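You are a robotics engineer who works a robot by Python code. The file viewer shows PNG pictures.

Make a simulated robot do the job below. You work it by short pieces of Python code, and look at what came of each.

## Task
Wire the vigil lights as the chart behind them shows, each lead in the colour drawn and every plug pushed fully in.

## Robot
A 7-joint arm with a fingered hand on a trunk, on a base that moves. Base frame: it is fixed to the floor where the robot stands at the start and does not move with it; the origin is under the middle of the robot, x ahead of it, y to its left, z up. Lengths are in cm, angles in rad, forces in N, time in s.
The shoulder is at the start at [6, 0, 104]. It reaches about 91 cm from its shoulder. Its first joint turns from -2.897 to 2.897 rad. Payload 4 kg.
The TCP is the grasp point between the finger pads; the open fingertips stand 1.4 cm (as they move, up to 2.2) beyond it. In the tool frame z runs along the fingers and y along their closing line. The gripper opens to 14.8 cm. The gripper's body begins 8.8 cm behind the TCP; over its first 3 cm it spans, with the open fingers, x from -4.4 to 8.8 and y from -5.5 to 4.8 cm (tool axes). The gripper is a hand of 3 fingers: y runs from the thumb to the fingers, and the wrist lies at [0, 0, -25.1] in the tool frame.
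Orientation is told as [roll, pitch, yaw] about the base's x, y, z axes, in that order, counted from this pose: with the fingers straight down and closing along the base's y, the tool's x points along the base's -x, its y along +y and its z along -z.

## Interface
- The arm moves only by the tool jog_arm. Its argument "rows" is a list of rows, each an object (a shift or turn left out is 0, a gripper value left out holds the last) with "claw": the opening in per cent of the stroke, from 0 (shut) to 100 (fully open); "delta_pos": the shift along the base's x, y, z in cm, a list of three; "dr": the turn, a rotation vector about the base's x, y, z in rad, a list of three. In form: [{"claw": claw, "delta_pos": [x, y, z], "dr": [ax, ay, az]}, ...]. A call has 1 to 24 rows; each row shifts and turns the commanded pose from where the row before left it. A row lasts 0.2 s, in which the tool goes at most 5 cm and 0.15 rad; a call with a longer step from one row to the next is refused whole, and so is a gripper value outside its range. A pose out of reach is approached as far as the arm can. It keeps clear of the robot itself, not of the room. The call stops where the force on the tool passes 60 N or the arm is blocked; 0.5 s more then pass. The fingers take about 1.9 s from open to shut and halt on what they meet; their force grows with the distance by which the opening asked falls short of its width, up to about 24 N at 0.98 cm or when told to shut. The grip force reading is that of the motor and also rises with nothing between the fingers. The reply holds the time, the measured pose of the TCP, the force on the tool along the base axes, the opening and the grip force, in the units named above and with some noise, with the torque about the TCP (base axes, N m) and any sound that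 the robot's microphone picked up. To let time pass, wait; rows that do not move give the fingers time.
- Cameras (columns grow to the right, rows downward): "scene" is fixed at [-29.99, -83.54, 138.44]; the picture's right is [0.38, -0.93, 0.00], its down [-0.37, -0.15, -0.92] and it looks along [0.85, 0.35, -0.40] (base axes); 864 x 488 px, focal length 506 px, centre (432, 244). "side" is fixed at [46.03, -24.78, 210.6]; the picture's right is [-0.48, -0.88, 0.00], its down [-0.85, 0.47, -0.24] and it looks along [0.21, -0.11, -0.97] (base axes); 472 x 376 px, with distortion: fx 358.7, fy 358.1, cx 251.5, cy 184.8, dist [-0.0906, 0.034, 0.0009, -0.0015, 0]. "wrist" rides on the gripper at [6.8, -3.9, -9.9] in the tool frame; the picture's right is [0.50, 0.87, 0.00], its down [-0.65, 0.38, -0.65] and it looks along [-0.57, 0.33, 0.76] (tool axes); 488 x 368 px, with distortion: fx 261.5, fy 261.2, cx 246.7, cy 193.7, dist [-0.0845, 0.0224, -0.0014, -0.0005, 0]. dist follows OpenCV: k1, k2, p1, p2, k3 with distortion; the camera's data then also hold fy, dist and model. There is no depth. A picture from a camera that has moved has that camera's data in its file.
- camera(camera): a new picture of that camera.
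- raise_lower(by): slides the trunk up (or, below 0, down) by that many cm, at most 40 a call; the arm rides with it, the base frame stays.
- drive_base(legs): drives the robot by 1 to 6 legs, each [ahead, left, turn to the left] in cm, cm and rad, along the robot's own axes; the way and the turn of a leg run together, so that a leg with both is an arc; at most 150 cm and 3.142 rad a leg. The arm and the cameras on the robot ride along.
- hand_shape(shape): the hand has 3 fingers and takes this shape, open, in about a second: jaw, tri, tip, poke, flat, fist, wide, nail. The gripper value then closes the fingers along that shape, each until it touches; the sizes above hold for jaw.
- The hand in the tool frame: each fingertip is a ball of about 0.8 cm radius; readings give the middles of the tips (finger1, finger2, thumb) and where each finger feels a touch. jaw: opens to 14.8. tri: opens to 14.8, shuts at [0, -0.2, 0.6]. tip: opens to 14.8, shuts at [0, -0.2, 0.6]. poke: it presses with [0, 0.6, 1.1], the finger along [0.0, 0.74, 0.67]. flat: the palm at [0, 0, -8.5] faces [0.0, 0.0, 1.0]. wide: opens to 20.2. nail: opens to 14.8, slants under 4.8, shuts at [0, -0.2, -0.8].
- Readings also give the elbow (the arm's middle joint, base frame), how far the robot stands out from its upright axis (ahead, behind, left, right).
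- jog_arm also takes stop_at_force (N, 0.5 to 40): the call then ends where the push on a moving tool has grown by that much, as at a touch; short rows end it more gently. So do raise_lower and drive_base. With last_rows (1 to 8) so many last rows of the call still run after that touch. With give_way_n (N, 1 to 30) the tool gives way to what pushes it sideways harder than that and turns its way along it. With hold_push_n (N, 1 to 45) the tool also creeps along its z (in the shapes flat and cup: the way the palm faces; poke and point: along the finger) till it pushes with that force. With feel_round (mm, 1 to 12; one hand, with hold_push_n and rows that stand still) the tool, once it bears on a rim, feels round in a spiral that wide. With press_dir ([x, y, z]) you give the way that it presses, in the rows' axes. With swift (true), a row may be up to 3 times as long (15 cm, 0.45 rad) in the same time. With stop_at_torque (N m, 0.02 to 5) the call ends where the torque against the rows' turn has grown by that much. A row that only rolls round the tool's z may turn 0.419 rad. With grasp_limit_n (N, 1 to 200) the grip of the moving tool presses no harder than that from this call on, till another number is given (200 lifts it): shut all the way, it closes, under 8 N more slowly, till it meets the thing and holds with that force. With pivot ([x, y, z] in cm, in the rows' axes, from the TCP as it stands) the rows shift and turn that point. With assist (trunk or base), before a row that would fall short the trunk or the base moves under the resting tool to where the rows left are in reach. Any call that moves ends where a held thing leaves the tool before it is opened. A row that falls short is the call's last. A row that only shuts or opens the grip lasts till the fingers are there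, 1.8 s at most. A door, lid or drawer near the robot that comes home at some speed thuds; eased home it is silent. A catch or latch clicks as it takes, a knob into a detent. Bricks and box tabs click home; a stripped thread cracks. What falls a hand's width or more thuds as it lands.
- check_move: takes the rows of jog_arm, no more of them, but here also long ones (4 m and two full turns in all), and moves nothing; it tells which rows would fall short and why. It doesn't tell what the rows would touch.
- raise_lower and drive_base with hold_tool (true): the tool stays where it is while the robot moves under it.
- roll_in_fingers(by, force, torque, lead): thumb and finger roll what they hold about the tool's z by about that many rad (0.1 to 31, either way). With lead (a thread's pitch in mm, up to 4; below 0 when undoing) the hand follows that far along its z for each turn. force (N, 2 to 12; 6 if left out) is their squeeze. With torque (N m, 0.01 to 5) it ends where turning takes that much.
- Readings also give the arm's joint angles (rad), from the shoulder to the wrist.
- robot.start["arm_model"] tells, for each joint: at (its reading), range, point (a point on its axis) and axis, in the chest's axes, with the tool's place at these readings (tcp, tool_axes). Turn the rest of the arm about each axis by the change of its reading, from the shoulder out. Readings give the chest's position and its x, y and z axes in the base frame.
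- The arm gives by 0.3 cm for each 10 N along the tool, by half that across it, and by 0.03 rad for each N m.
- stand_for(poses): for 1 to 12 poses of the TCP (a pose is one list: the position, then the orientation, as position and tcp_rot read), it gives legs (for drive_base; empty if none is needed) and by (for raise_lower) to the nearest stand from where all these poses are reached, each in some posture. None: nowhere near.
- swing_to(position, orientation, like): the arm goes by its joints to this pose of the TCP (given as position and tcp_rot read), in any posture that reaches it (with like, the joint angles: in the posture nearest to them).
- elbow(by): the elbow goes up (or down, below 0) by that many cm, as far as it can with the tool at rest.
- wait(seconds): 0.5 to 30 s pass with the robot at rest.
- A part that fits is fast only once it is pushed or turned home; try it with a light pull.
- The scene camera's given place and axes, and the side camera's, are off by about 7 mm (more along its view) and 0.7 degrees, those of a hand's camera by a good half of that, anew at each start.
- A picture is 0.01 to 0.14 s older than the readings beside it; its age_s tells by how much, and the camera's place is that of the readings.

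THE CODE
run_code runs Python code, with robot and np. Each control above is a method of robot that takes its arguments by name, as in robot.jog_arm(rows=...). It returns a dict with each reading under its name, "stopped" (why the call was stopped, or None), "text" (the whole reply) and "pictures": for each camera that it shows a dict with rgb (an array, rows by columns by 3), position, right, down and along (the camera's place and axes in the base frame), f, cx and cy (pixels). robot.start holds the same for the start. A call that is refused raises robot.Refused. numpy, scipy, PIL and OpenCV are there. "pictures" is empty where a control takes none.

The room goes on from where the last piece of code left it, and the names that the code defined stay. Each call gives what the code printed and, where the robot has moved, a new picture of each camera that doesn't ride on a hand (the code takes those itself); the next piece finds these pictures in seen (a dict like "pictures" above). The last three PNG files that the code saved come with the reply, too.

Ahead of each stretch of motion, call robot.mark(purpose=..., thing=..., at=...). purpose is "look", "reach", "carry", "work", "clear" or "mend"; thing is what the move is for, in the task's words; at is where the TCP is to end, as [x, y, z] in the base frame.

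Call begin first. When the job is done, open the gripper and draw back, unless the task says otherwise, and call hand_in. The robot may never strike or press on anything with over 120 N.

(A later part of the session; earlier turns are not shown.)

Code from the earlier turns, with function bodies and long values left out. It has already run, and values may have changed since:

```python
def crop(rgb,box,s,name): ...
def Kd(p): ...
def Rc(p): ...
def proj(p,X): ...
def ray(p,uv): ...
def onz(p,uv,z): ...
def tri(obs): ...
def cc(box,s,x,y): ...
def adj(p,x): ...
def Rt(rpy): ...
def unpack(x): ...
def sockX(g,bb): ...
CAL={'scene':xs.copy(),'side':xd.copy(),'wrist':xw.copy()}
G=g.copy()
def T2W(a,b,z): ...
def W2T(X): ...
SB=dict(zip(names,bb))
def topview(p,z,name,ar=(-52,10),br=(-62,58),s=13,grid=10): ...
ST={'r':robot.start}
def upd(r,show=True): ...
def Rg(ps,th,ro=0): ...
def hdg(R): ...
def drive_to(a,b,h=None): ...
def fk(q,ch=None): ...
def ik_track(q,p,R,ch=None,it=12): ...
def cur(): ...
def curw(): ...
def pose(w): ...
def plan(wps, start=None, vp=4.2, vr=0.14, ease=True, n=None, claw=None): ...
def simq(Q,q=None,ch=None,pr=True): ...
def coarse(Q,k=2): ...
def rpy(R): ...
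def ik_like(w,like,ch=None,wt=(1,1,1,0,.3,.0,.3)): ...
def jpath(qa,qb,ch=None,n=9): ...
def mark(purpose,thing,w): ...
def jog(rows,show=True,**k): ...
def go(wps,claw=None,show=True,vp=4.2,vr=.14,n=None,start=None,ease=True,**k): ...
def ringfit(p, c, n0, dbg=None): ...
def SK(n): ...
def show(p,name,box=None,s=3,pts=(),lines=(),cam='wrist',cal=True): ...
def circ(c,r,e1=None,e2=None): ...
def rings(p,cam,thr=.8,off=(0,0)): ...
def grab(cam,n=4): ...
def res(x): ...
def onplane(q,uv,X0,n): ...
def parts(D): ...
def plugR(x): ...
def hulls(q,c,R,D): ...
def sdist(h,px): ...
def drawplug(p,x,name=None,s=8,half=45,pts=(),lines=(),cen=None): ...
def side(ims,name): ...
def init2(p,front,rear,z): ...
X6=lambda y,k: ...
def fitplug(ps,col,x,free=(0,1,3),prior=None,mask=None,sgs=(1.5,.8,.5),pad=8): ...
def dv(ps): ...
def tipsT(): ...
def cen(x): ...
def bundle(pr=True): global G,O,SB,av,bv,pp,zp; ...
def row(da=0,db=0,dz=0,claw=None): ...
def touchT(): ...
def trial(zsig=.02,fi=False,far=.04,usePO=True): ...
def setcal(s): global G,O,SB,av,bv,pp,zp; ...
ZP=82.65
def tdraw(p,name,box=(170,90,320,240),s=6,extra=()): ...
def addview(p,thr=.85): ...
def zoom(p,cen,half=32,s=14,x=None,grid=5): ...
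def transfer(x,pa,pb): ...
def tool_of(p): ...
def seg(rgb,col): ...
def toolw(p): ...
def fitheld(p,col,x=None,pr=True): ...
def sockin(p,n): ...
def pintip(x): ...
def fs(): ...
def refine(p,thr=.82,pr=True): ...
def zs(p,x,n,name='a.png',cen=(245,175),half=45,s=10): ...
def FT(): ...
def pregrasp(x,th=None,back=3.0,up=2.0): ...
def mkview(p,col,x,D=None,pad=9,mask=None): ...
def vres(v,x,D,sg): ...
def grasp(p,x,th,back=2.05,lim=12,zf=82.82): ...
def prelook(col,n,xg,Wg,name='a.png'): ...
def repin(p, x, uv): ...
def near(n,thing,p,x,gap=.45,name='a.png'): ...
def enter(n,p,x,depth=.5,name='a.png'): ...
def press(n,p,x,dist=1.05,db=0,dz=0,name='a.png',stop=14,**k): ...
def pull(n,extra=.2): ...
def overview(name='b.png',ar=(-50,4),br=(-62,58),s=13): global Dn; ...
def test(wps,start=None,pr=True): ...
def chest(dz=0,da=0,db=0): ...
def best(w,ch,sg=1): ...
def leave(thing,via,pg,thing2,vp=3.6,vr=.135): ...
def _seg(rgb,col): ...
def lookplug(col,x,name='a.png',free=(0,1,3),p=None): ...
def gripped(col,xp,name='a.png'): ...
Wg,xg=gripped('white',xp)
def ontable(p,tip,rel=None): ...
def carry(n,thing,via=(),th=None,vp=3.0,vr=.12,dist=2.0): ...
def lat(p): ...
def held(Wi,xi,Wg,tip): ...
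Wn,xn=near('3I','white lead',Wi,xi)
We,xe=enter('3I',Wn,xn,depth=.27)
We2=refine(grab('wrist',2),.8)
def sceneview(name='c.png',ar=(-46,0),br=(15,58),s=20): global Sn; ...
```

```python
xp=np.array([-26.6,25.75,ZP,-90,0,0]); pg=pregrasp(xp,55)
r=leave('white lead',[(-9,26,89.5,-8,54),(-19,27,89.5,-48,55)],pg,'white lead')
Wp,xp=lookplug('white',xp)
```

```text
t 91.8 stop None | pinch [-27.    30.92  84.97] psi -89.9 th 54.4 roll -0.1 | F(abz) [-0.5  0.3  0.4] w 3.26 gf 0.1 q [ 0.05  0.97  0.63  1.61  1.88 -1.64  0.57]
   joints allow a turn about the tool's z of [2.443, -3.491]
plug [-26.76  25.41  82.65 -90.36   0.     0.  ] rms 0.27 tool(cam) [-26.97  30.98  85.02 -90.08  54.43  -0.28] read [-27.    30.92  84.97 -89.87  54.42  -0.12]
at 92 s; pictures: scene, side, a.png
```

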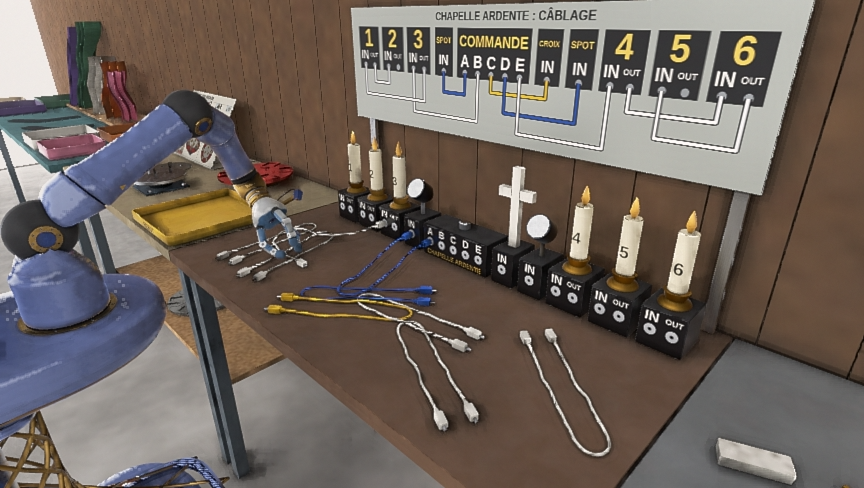

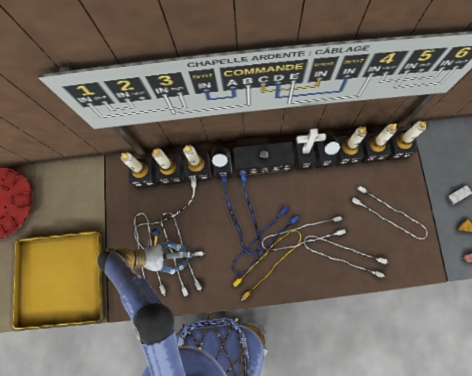

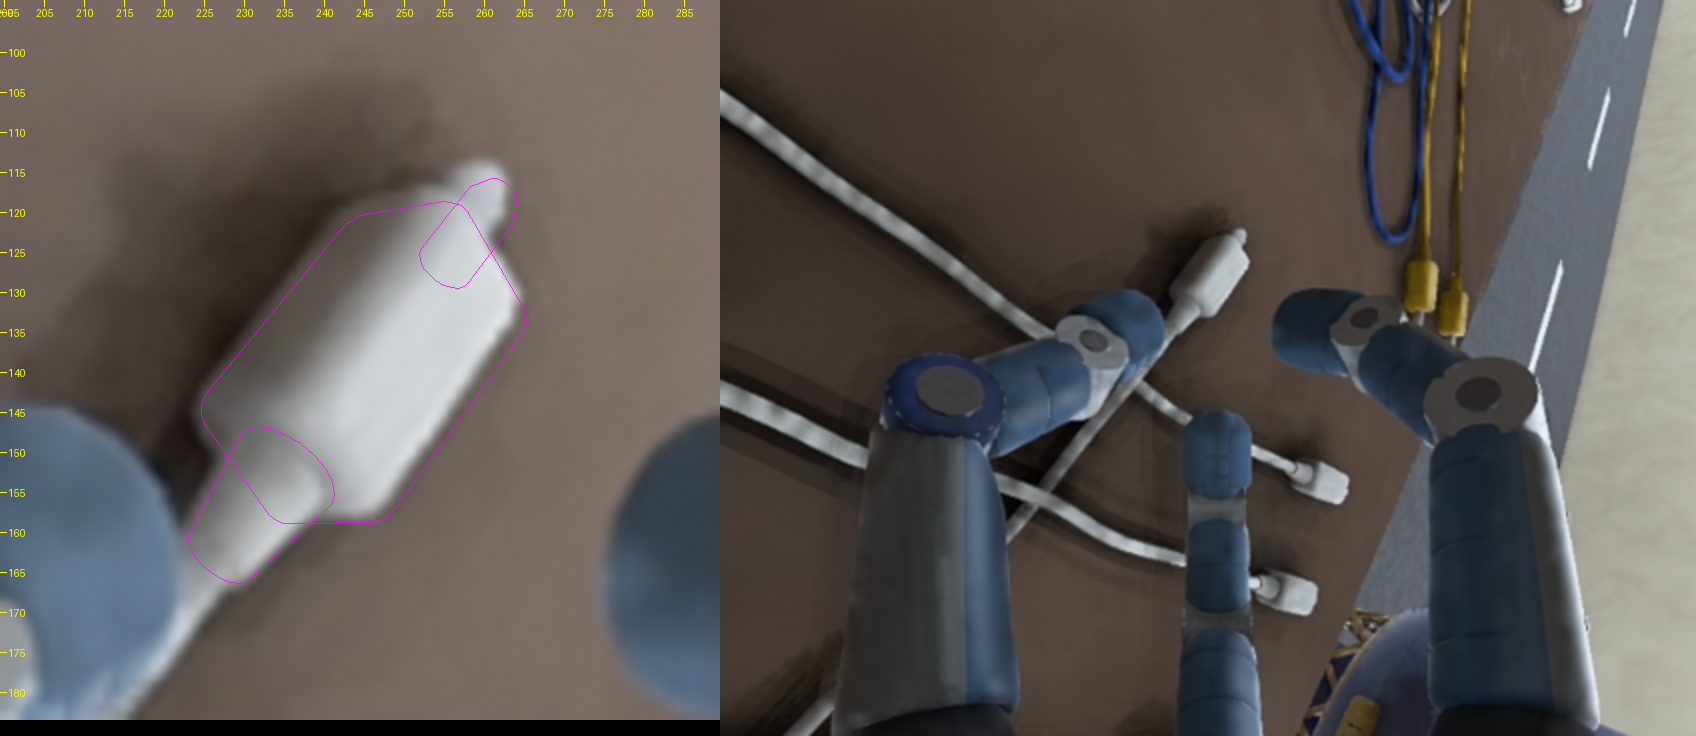

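```python
xp=ontable(Wp,(261,115.5),(226.3,162)); print(xp)
r=grasp(Wp,xp,55,zf=82.76)
def gripped(name='a.png'):
    p=grab('wrist',3); w=toolw(p); x=np.array([*(w[:2]+2.15*dv(w[3])),ZP,w[3],0,0])
    print('model pin px',proj(adj(p,CAL['wrist']),T2W(*pintip(x)))[0].round(1),'relief end px',proj(adj(p,CAL['wrist']),T2W(*x[:3])+plugR(x)@[-3.62,0,0])[0].round(1))
    side([zoom(p,(243,178),42,9,x),show(p,None,s=2)],name); return p
Wg=gripped()
```

```text
pin from pinch: along 6.57 left 0.41 down 2.35 yaw 0.9
[-26.581  25.415  82.678 -89.148   0.      0.   ]
t 94.5 stop None | pinch [-26.6   27.42  82.84] psi -89.4 th 55.3 roll 0.1 | F(abz) [ 0.1 -1.4  3.7] w 1.86 gf 12.0 q [ 0.09  0.99  0.58  1.64  1.82 -1.57  0.58]
   mean force [0.48, 0.21, 3.68]
   touch [[0.14, 0.31, 0.9], [-0.96, 0.4, 0.43], [-0.36, -0.99, 0.54]]
   joints allow a turn about the tool's z of [2.443, -3.491]
   t 94.5 w 1.86 gf 12.0 r [0.64 1.36 1.25] z [0.11 0.45 0.45] tipz [84.2  82.97 83.01] touch [[-26.79, 26.63, 83.45], [-27.43, 27.52, 82.98], [-25.93, 27.55, 82.77]] mF [0.48, 0.21, 3.68]
[0.4 0.4 3.7]
model pin px [263.3 151.9] relief end px [221.9 212.6]
at 95 s; pictures: scene, side, a.png
```

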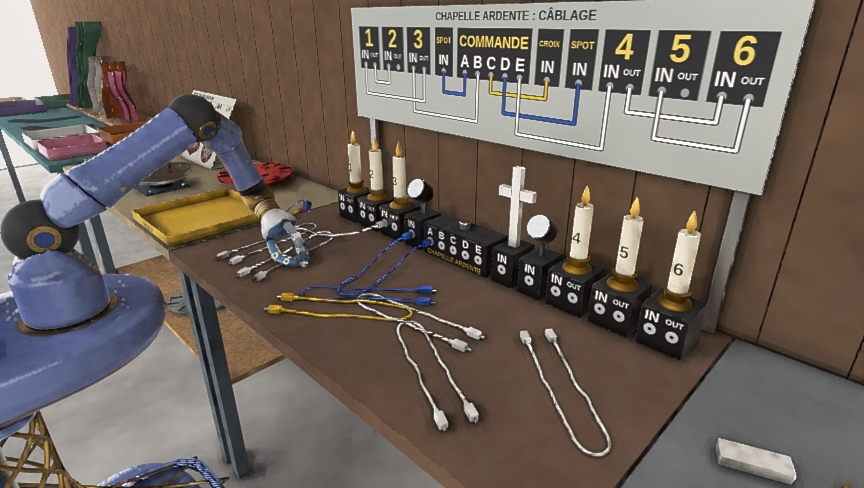

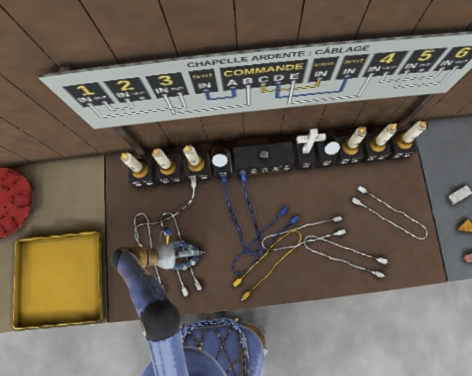

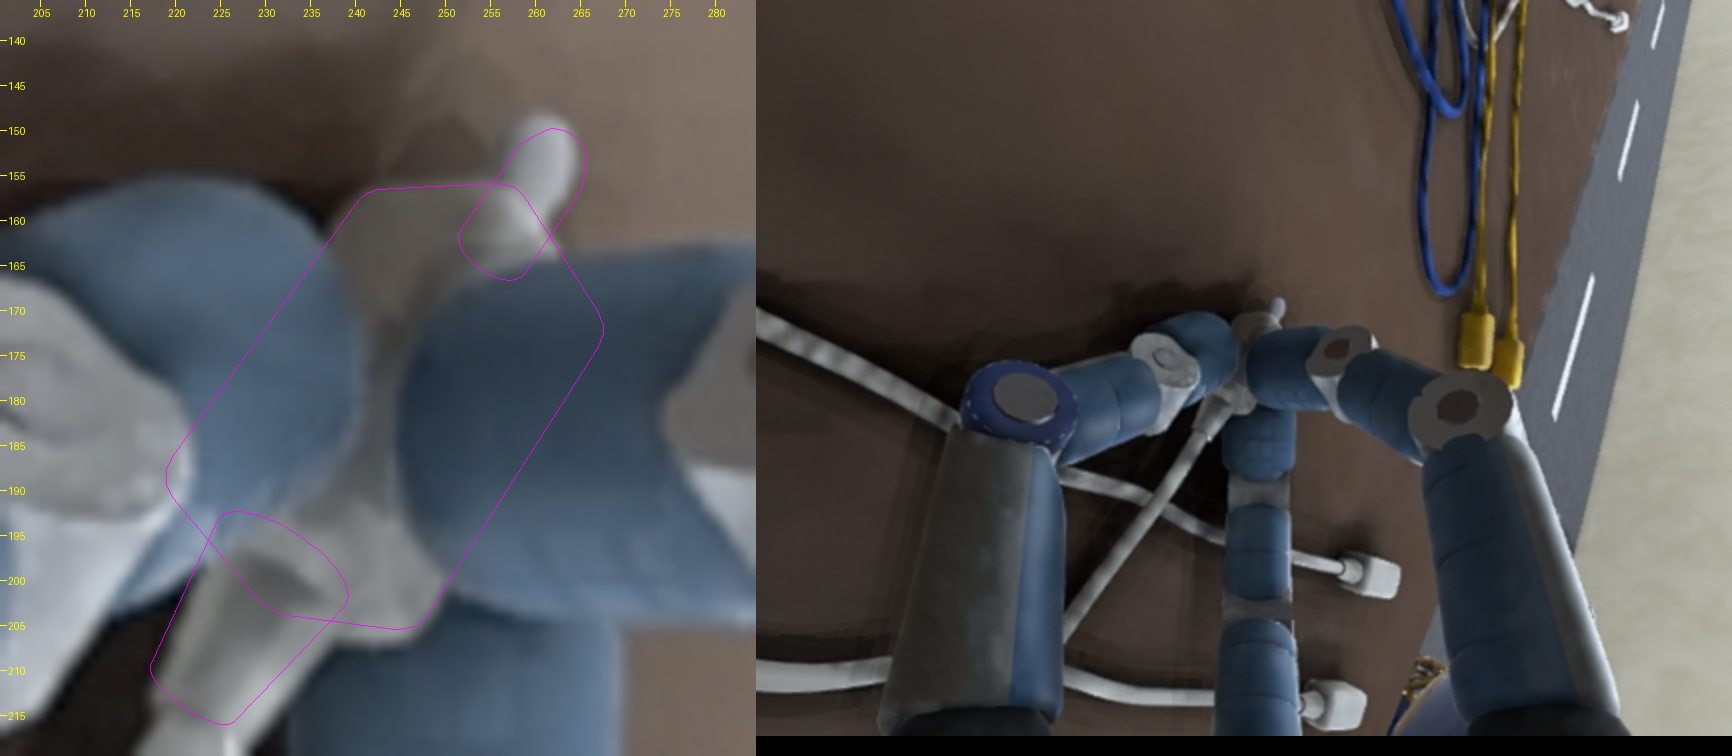

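```python
xg=ontable(Wg,(262.3,150.0),(221.8,214.5))
r=carry('B','white lead',via=[(-26,24.5,86,-85,55),(-19,13,88,-50,55),(-9,5,87.5,-8,55)])
Wi,xi=prelook('white','B',xg,Wg); overview(br=(-20,58),s=16)
```

```text
pin from pinch: along 3.17 left 0.14 down 0.19 yaw 2.4
t 98.7 stop None | pinch [-5.19  3.74 86.29] psi -0.2 th 55.0 roll -0.3 | F(abz) [ 0.  -0.3  0.2] w 1.8 gf 5.3 q [0.96 1.09 0.74 1.36 0.1  0.06 0.13]
   mean force [0.04, -0.46, -0.16]
   touch [None, [-1.03, 0.24, 0.44], [-0.26, -1.01, 0.43]]
   joints allow a turn about the tool's z of [3.84, -4.363]
   t 98.7 w 1.8 gf 5.3 r [0.66 1.43 1.48] z [0.19 0.41 0.56] tipz [87.61 86.31 86.25] touch [None, [-5.38, 3.02, 86.31], [-5.36, 4.49, 86.34]] mF [0.04, -0.46, -0.16]
refine ['B'] [ 0.02 -0.09  0.08] res 0.18
as gripped [-3.08  3.87 86.25  2.22 -0.32 -0.24] pin [-2.08  3.91 86.24] socket 3.99 85.95 pin px [262.3 150. ]
at 99 s; pictures: scene, side, a.png, b.png
```

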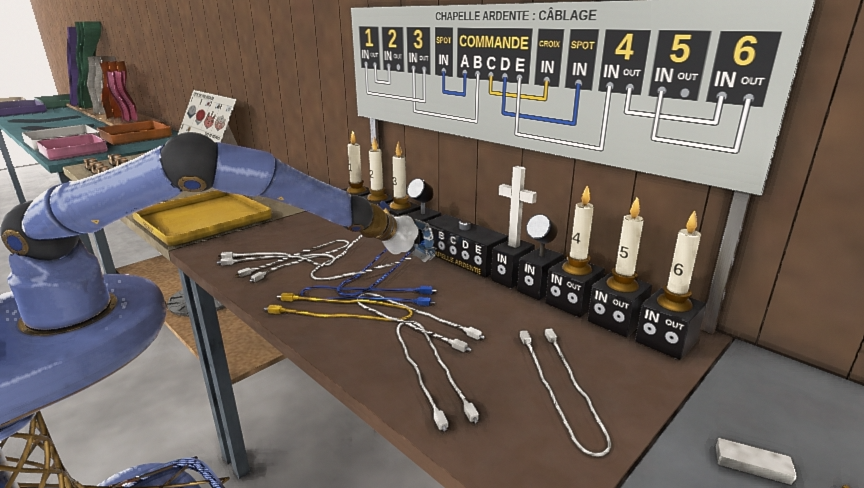

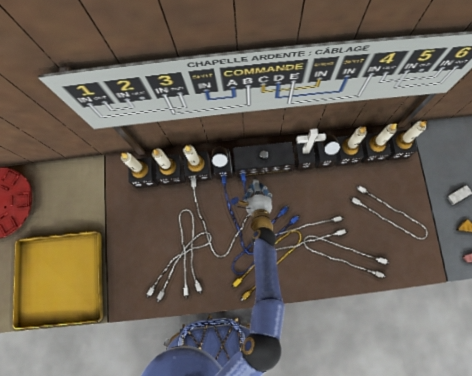

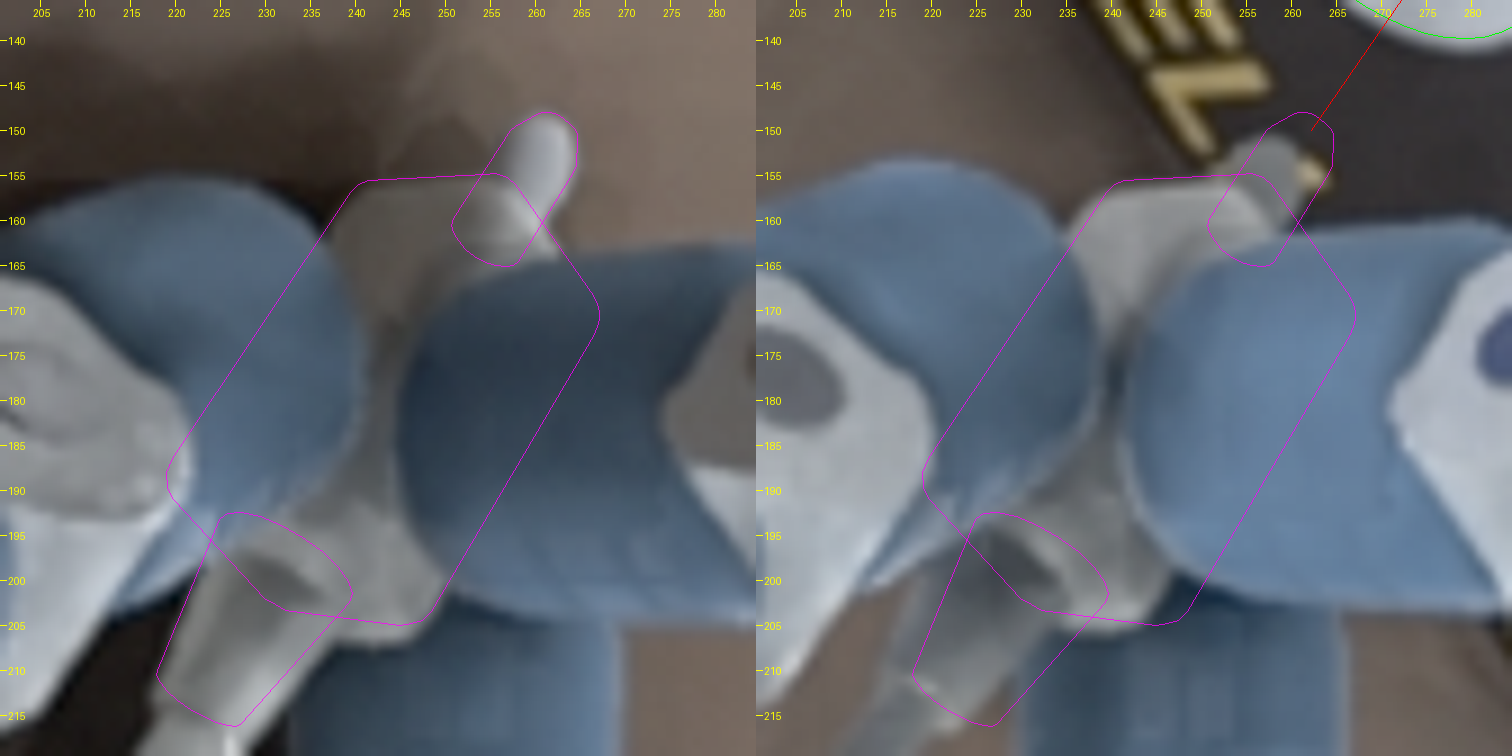

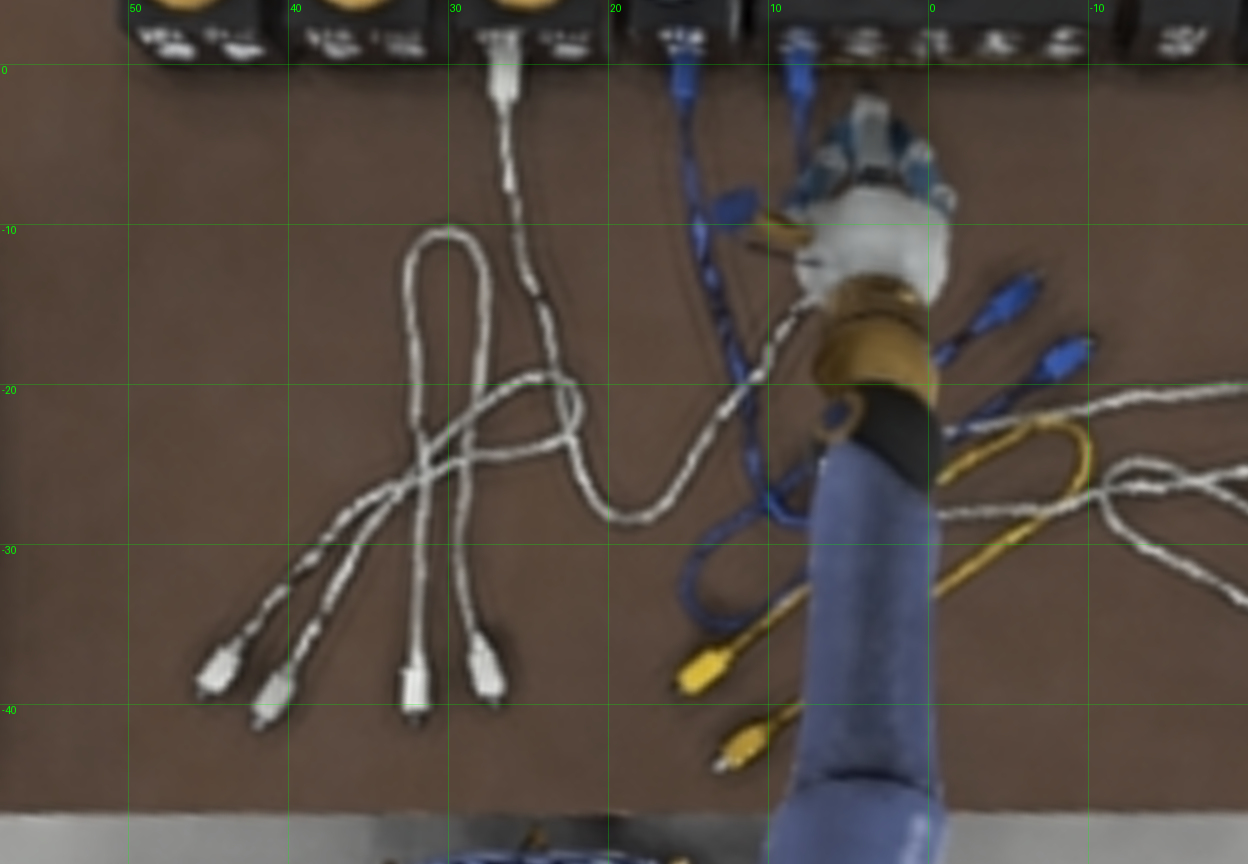

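```python
xi=held(Wi,xi,Wg,(258.9,152.6))
Wn,xn=near('B','white lead',Wi,xi)
```

```text
side shift 0.09 pin [-2.37  3.97 86.19] from pinch [ 2.88  0.19 -0.26] lat 0.03
shift [ 1.92  0.02 -0.25]
t 99.8 stop None | pinch [-3.15  3.7  86.16] psi -0.2 th 55.0 roll -0.3 | F(abz) [ 1.4  0.  -0.4] w 1.9 gf 5.4 q [0.9  1.12 0.7  1.25 0.11 0.1  0.14]
   touch [None, [-1.03, 0.25, 0.44], [-0.32, -1.0, 0.36]]
   joints allow a turn about the tool's z of [3.84, -4.189]
   t 99.8 w 1.9 gf 5.4 r [0.9  1.49 1.48] z [0.2  0.49 0.56] tipz [87.68 86.13 86.12] touch [None, [-3.33, 2.97, 86.18], [-3.4, 4.41, 86.21]] mF None
refine ['D', 'E'] [-0.01  0.02 -0.01] res 0.17
pin [-0.19  3.92 85.85] socket 3.99 85.95 pin px [258.9 152.6]
at 100 s; pictures: scene, side, a.png
```

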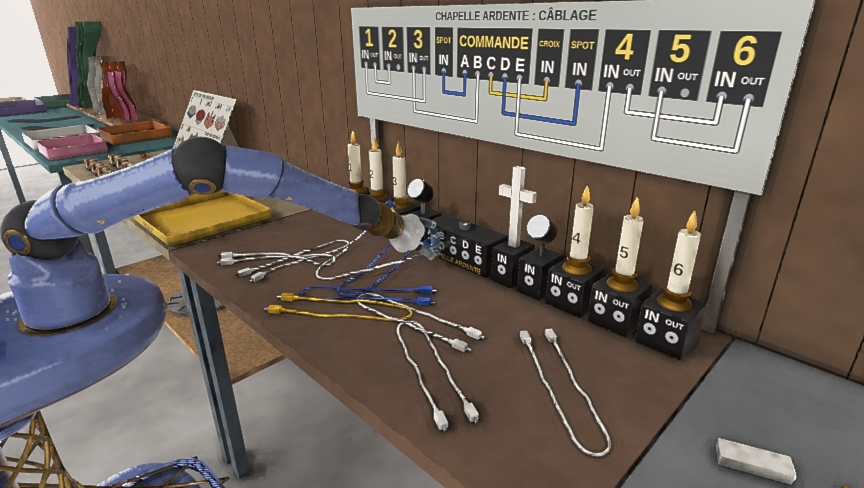

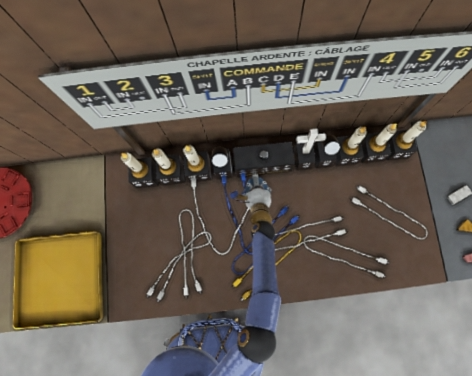

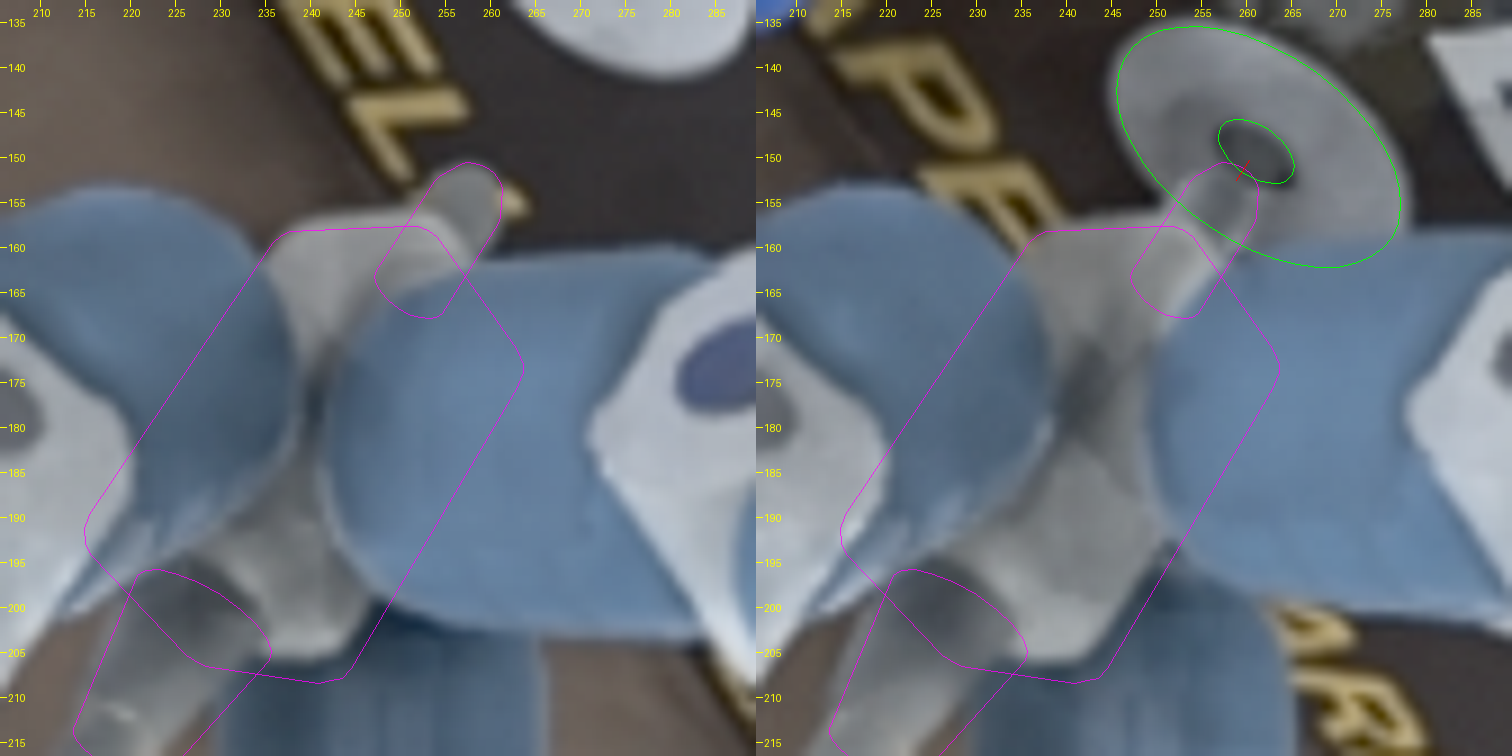

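```python
def enter(n,p,x,depth=.28,name='a.png',bias=(0.03,0)):
    pt=pintip(x); d=np.array([0,SB[n]+bias[0],G[3]+bias[1]])-pt; print('shift',d.round(2)); a1=max(0,d[0]-.2); tot=d[0]+depth-a1; k=int(np.ceil(tot/.14))
    r=jog([row(a1*.4,d[1]*.7,d[2]*.7),row(a1*.6,d[1]*.3,d[2]*.3)]+[row(tot/k) for i in range(k)]+[row(),row(),row()],stop_at_force=8); fs(); print('F',FT())
    p2=refine(grab('wrist',2),.8); x2=transfer(x,p,p2); print('pin',pintip(x2).round(2))
    side([zs(p,x,n,None,(248,175),42,9),zs(p2,x2,n,None,(248,175),42,9)],name); return p2,x2
We,xe=enter('B',Wn,xn)
```

```text
shift [0.19 0.1  0.1 ]
t 102.1 stop None | pinch [-2.86  3.87 86.25] psi -0.2 th 55.0 roll -0.2 | F(abz) [-2.2 -0.   1. ] w 1.76 gf 11.6 q [0.89 1.12 0.69 1.24 0.11 0.1  0.15]
   mean force [-2.31, 1.15, 0.35]
   touch [[0.14, 0.1, 0.96], [-0.92, 0.29, 0.43], [-0.22, -0.93, 0.46]]
   joints allow a turn about the tool's z of [3.84, -4.189]
   t 102.1 w 1.76 gf 11.6 r [0.48 1.31 1.4 ] z [0.06 0.45 0.43] tipz [87.51 86.42 86.28] touch [[-2.08, 3.85, 86.74], [-2.99, 3.16, 86.37], [-2.96, 4.56, 86.35]] mF [-2.31, 1.15, 0.35]
F [-2.6  0.2  0.4]
refine ['D', 'E'] [ 0.02 -0.01  0.11] res 0.78
pin [ 0.09  4.03 86.  ]
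at 102 s; pictures: scene, side, a.png
```

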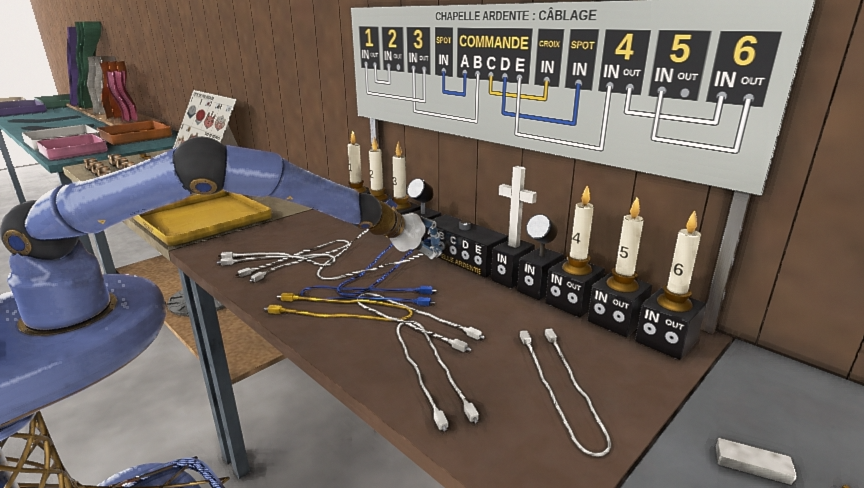

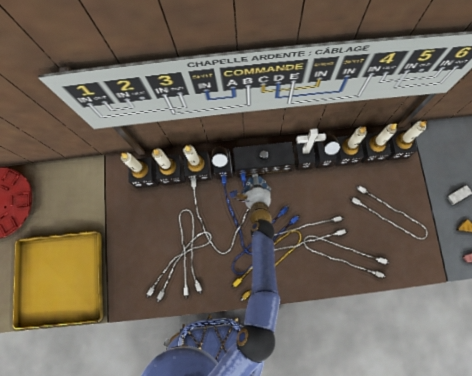

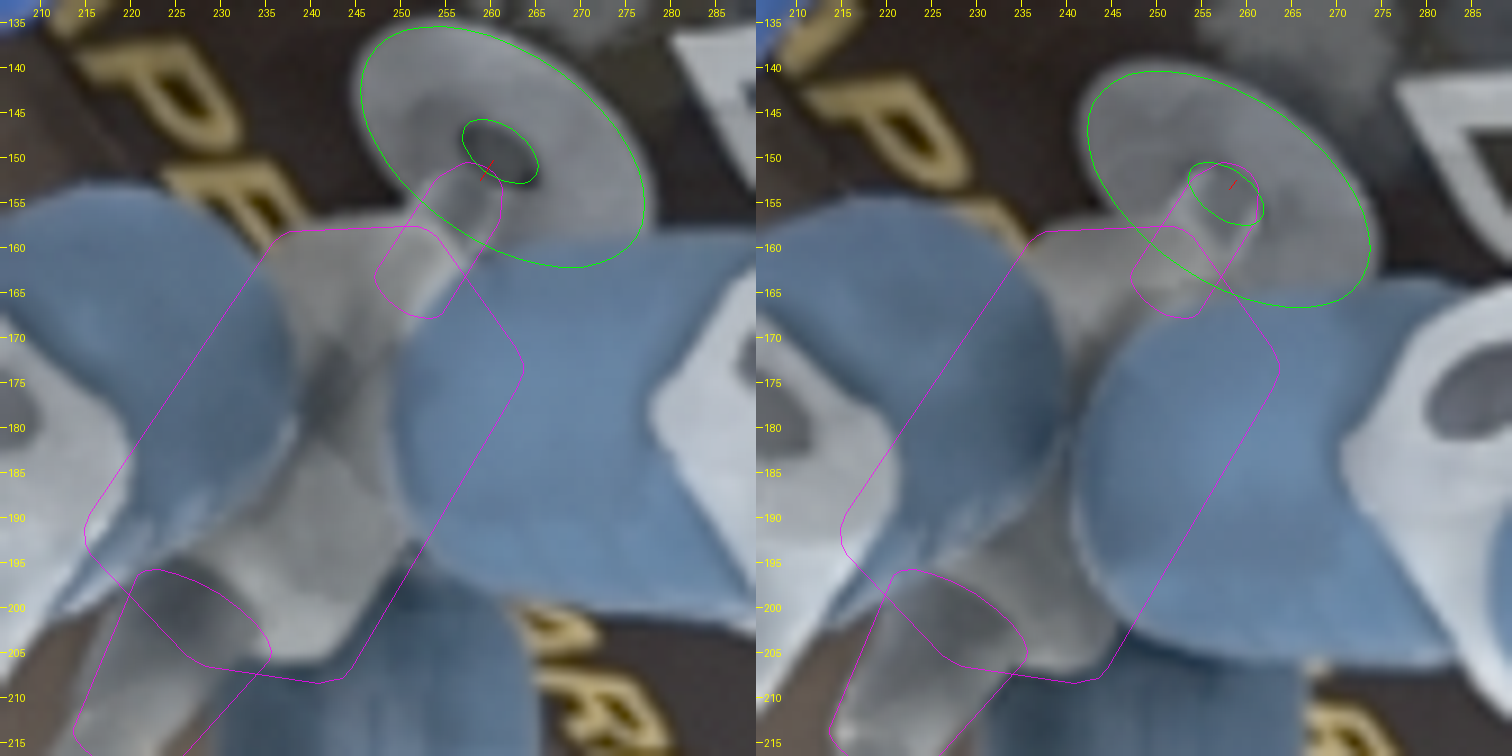

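```python
def seat(n,p,x,dist=1.35,db=0,dz=0,name='a.png',stop=17):
    m=int(np.ceil(dist/.14)); r=jog([row(claw=3),row()]+[row(dist/m,db/m,dz/m) for i in range(m)]+[row(),row(),row()],stop_at_force=stop,grasp_limit_n=17); fs(); print('F',FT(),'heard',r.get('heard'))
    p2=refine(grab('wrist',2),.8); x2=transfer(x,p,p2); print('pin',pintip(x2).round(2)); ims=[zs(p2,np.array([-.1,SB[n],G[3],0,0,0]),n,None,(248,178),42,9)]
    if r.get('heard') and 'snap' in str(r.get('heard')):
        pull(n,.27); p3=refine(grab('wrist',2),.8,False); ims.append(zs(p3,np.array([-.1,SB[n],G[3],0,0,0]),n,None,(248,178),42,9))
    side(ims,name); return p2,x2
Ws,xs2=seat('B',We,xe)
overview(ar=(-48,2),br=(10,56),s=22)
```

```text
t 105.3 stop None | pinch [-2.01  3.97 86.23] psi -0.1 th 54.7 roll -0.2 | F(abz) [-13.5   1.2   3.1] w 1.77 gf 16.7 q [0.85 1.14 0.66 1.18 0.12 0.13 0.16]
   mean force [-12.92, 5.68, 2.61]
   touch [[0.02, -0.35, 0.69], [-0.99, 0.07, 0.56], [-0.19, -1.04, 0.4]]
   joints allow a turn about the tool's z of [3.665, -4.189]
   heard snap
   t 105.3 w 1.77 gf 16.7 r [0.22 1.25 1.4 ] z [-0.09  0.4   0.43] tipz [87.36 86.29 86.26] touch [[-1.64, 4.28, 86.6], [-2.13, 3.41, 86.14], [-2.18, 4.77, 86.34]] mF [-12.92, 5.68, 2.61]
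F [-14.1   0.2   2.6] heard snap
refine ['D', 'E'] [ 0.03 -0.01  0.02] res 0.16
pin [ 0.95  4.12 86.15]
t 107.1 stop None | pinch [-2.18  3.9  86.26] psi -0.0 th 55.1 roll -0.2 | F(abz) [5.2 0.8 0.9] w 1.75 gf 17.0 q [0.87 1.14 0.68 1.21 0.11 0.12 0.15]
   mean force [4.88, -1.7, 1.37]
   touch [[-0.02, 0.11, 0.74], [-0.87, 0.31, 0.42], [-0.27, -0.96, 0.39]]
   joints allow a turn about the tool's z of [3.665, -4.189]
pull F [5.2 0.3 1.4] None
at 107 s; pictures: scene, side, a.png, b.png
```

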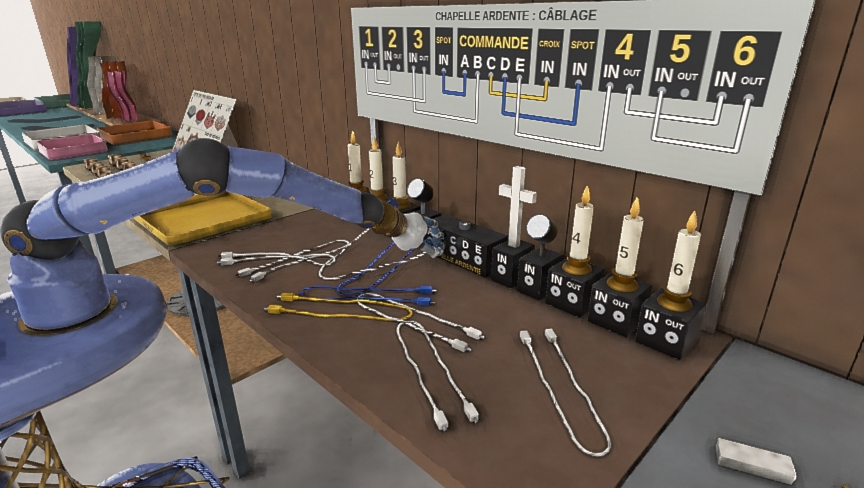

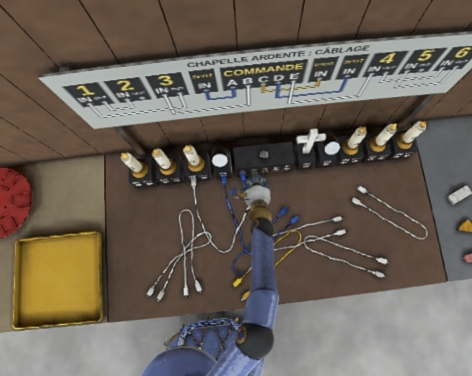

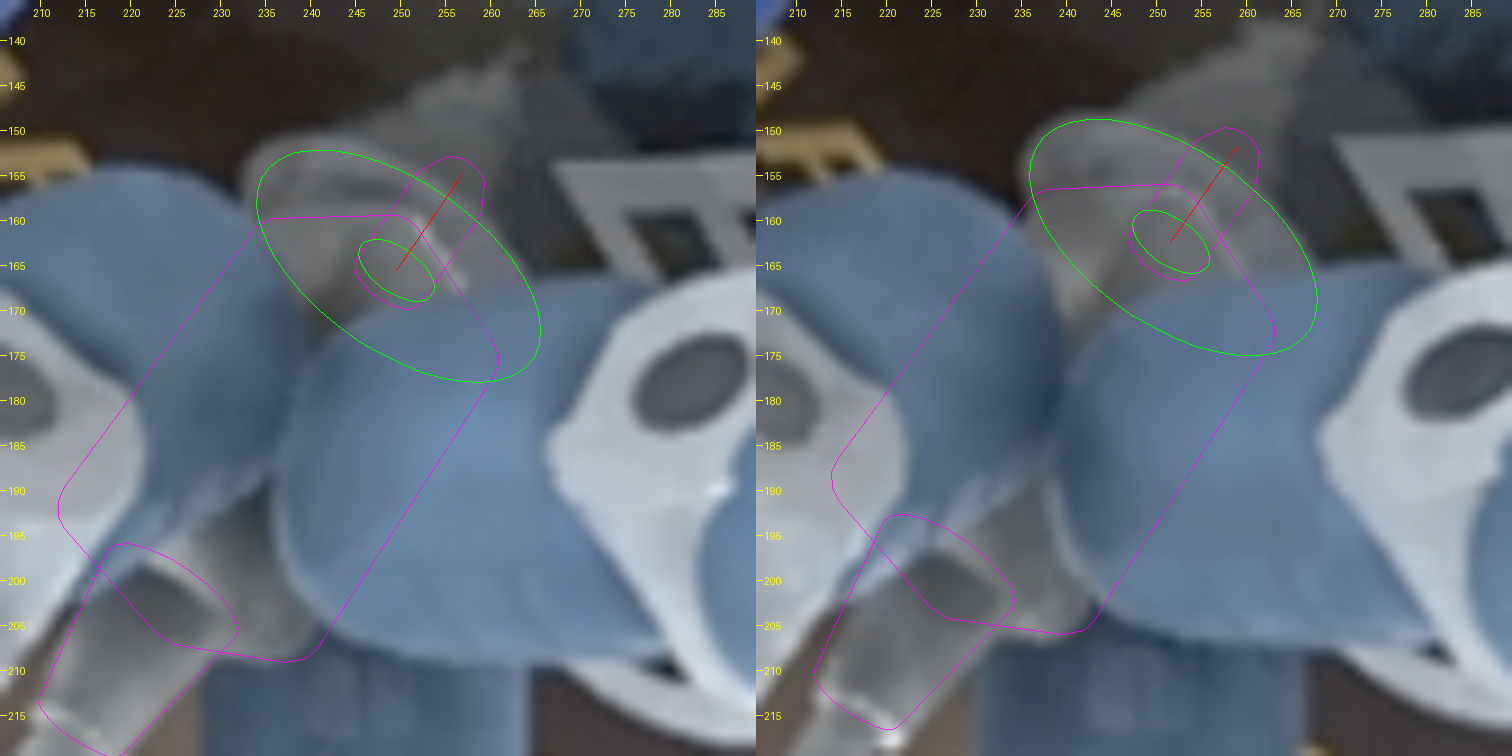

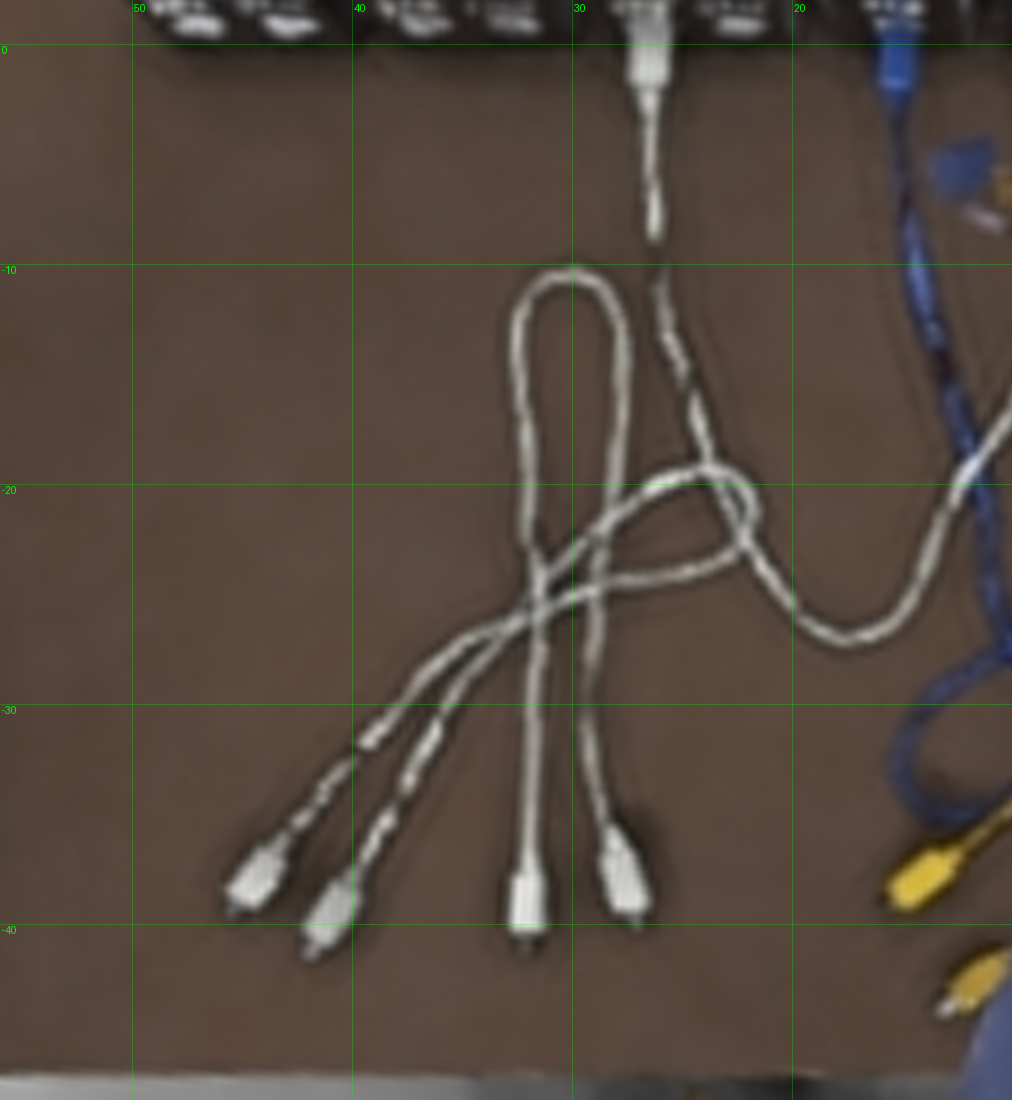

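```python
xp=np.array([*(np.array([-39.5,41.0])+1.3*dv(148)),ZP,148,0,0]); pg=pregrasp(xp,53); gp=xp[:2]-2*dv(xp[3]); print(pg)
ST['psi']=0
Q=test([(-8,5,89,5,55),(-19,22,91,65,52),pg,(*gp,82.9,148,53),(gp[0],gp[1],86.5,143,53),(-24,37,89,70,53),(-10,24,88,12,53),(-5,22,86.3,0,53),(-2,22,86.3,0,53)])
```

```text
(np.float64(-36.36222204422123), np.float64(39.03929872233714), 84.9, np.float64(148.0), 53)
0 [-2.2  3.9 86.3 -0.  55.1 -0.2] [0.87 1.13 0.68 1.21 0.11 0.12 0.15] 0.000 elb [-52.  10. 116.]
3 [-10.7   6.9  89.7  12.2  54.7   0. ] [ 1.2   1.05  0.95  1.54  0.02  0.2  -0.02] 0.000 elb [-60.   5. 119.]
6 [-14.8  14.   90.6  36.   53.1   0. ] [ 1.28  1.11  1.11  1.54 -0.08  0.55 -0.22] 0.000 elb [-62.   4. 117.]
9 [-18.1  20.7  91.   59.8  52.1   0. ] [ 1.21  1.17  1.17  1.45 -0.14  0.89 -0.4 ] 0.000 elb [-59.   4. 116.]
12 [-22.   25.6  90.8  83.6  52.1   0. ] [ 1.1   1.24  1.21  1.34 -0.2   1.23 -0.58] 0.000 elb [-56.   5. 114.]
15 [-25.3  29.3  89.9 107.4  52.4   0. ] [ 0.92  1.3   1.21  1.18 -0.28  1.54 -0.77] 0.000 elb [-51.   8. 112.]
18 [-29.2  33.1  88.3 131.2  52.7   0. ] [ 0.76  1.35  1.21  1.13 -0.37  1.76 -0.96] 0.000 elb [-47.  12. 110.]
21 [-37.   39.5  84.5 148.   53.    0. ] [ 0.72  1.35  1.21  1.45 -0.45  1.65 -1.  ] 0.000 elb [-47.  13. 110.]
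24 [-38.1  40.5  87.5 131.7  53.    0. ] [ 0.9   1.27  1.26  1.67 -0.34  1.42 -0.82] 0.000 elb [-51.   9. 113.]
27 [-33.4  39.6  88.5 107.9  53.    0. ] [ 1.05  1.22  1.26  1.74 -0.26  1.15 -0.65] 0.000 elb [-55.   6. 114.]
30 [-27.4  38.1  88.9  84.1  53.    0. ] [ 1.13  1.17  1.24  1.8  -0.19  0.83 -0.48] 0.000 elb [-57.   5. 116.]
33 [-21.9  35.7  89.   60.3  53.    0. ] [ 1.16  1.08  1.2   1.9  -0.12  0.45 -0.28] 0.000 elb [-59.   6. 119.]
36 [-16.7  30.   88.7  36.5  53.    0. ] [ 1.13  0.98  1.09  1.93 -0.02  0.12 -0.09] 0.000 elb [-59.   7. 121.]
39 [-10.2  24.1  88.   12.6  53.    0. ] [ 0.89  0.87  0.83  1.84  0.19 -0.15  0.11] 0.000 elb [-55.  13. 124.]
42 [-2.  22.  86.3  0.  53.   0. ] [ 0.52  0.92  0.48  1.52  0.47 -0.16  0.16] 0.000 elb [-48.  20. 122.]
42 rows; every row is in reach
at 107 s; pictures: scene, side
```

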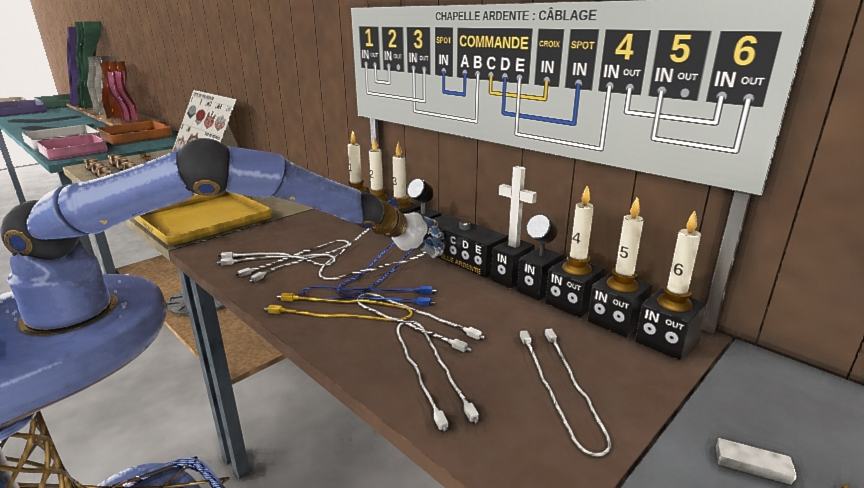

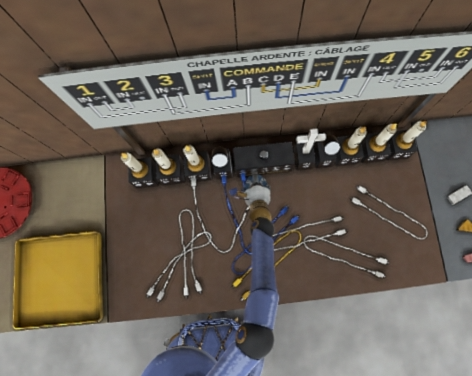

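```python
r=leave('white lead',[(-8,4.5,89.3,5,55),(-19,22,91,65,52)],pg,'white lead')
def lookplug(col,x,name='a.png',free=(0,1,3),p=None):
    p=p or grab('wrist',3); x=np.array(x,float); x,e=fitplug([p],col,x,free=free,sgs=(3,1.5),pad=12); x,e=fitplug([p],col,x,free=free,sgs=(.8,.5),pad=5); q=adj(p,CAL['wrist'])
    print('plug',x.round(2),'rms %.2f'%e,'tool(cam)',toolw(p).round(2),'read',curw().round(2)); print('model pin px',proj(q,T2W(*pintip(x)))[0].round(1),'relief end px',proj(q,T2W(*x[:3])+plugR(x)@[-3.62,0,0])[0].round(1))
    c=proj(q,cen(x))[0].astype(int); side([zoom(p,tuple(c),45,8,x),show(p,None,s=2)],name); return p,x
Wp,xp=lookplug('white',xp)
```

```text
t 113.5 stop None | pinch [-36.35  38.99  84.8 ] psi 148.0 th 52.7 roll 0.1 | F(abz) [ 0.6  0.3 -0.7] w 3.32 gf 0.0 q [ 0.71  1.34  1.18  1.41 -0.44  1.66 -1.03]
   joints allow a turn about the tool's z of [5.061, -2.269]
plug [-40.66  41.33  82.65 151.7    0.     0.  ] rms 0.14 tool(cam) [-36.31  38.96  84.76 148.02  52.59  -0.03] read [-36.35  38.99  84.8  148.02  52.66   0.13]
model pin px [262.1 120.4] relief end px [226.9 171.5]
at 114 s; pictures: scene, side, a.png
```

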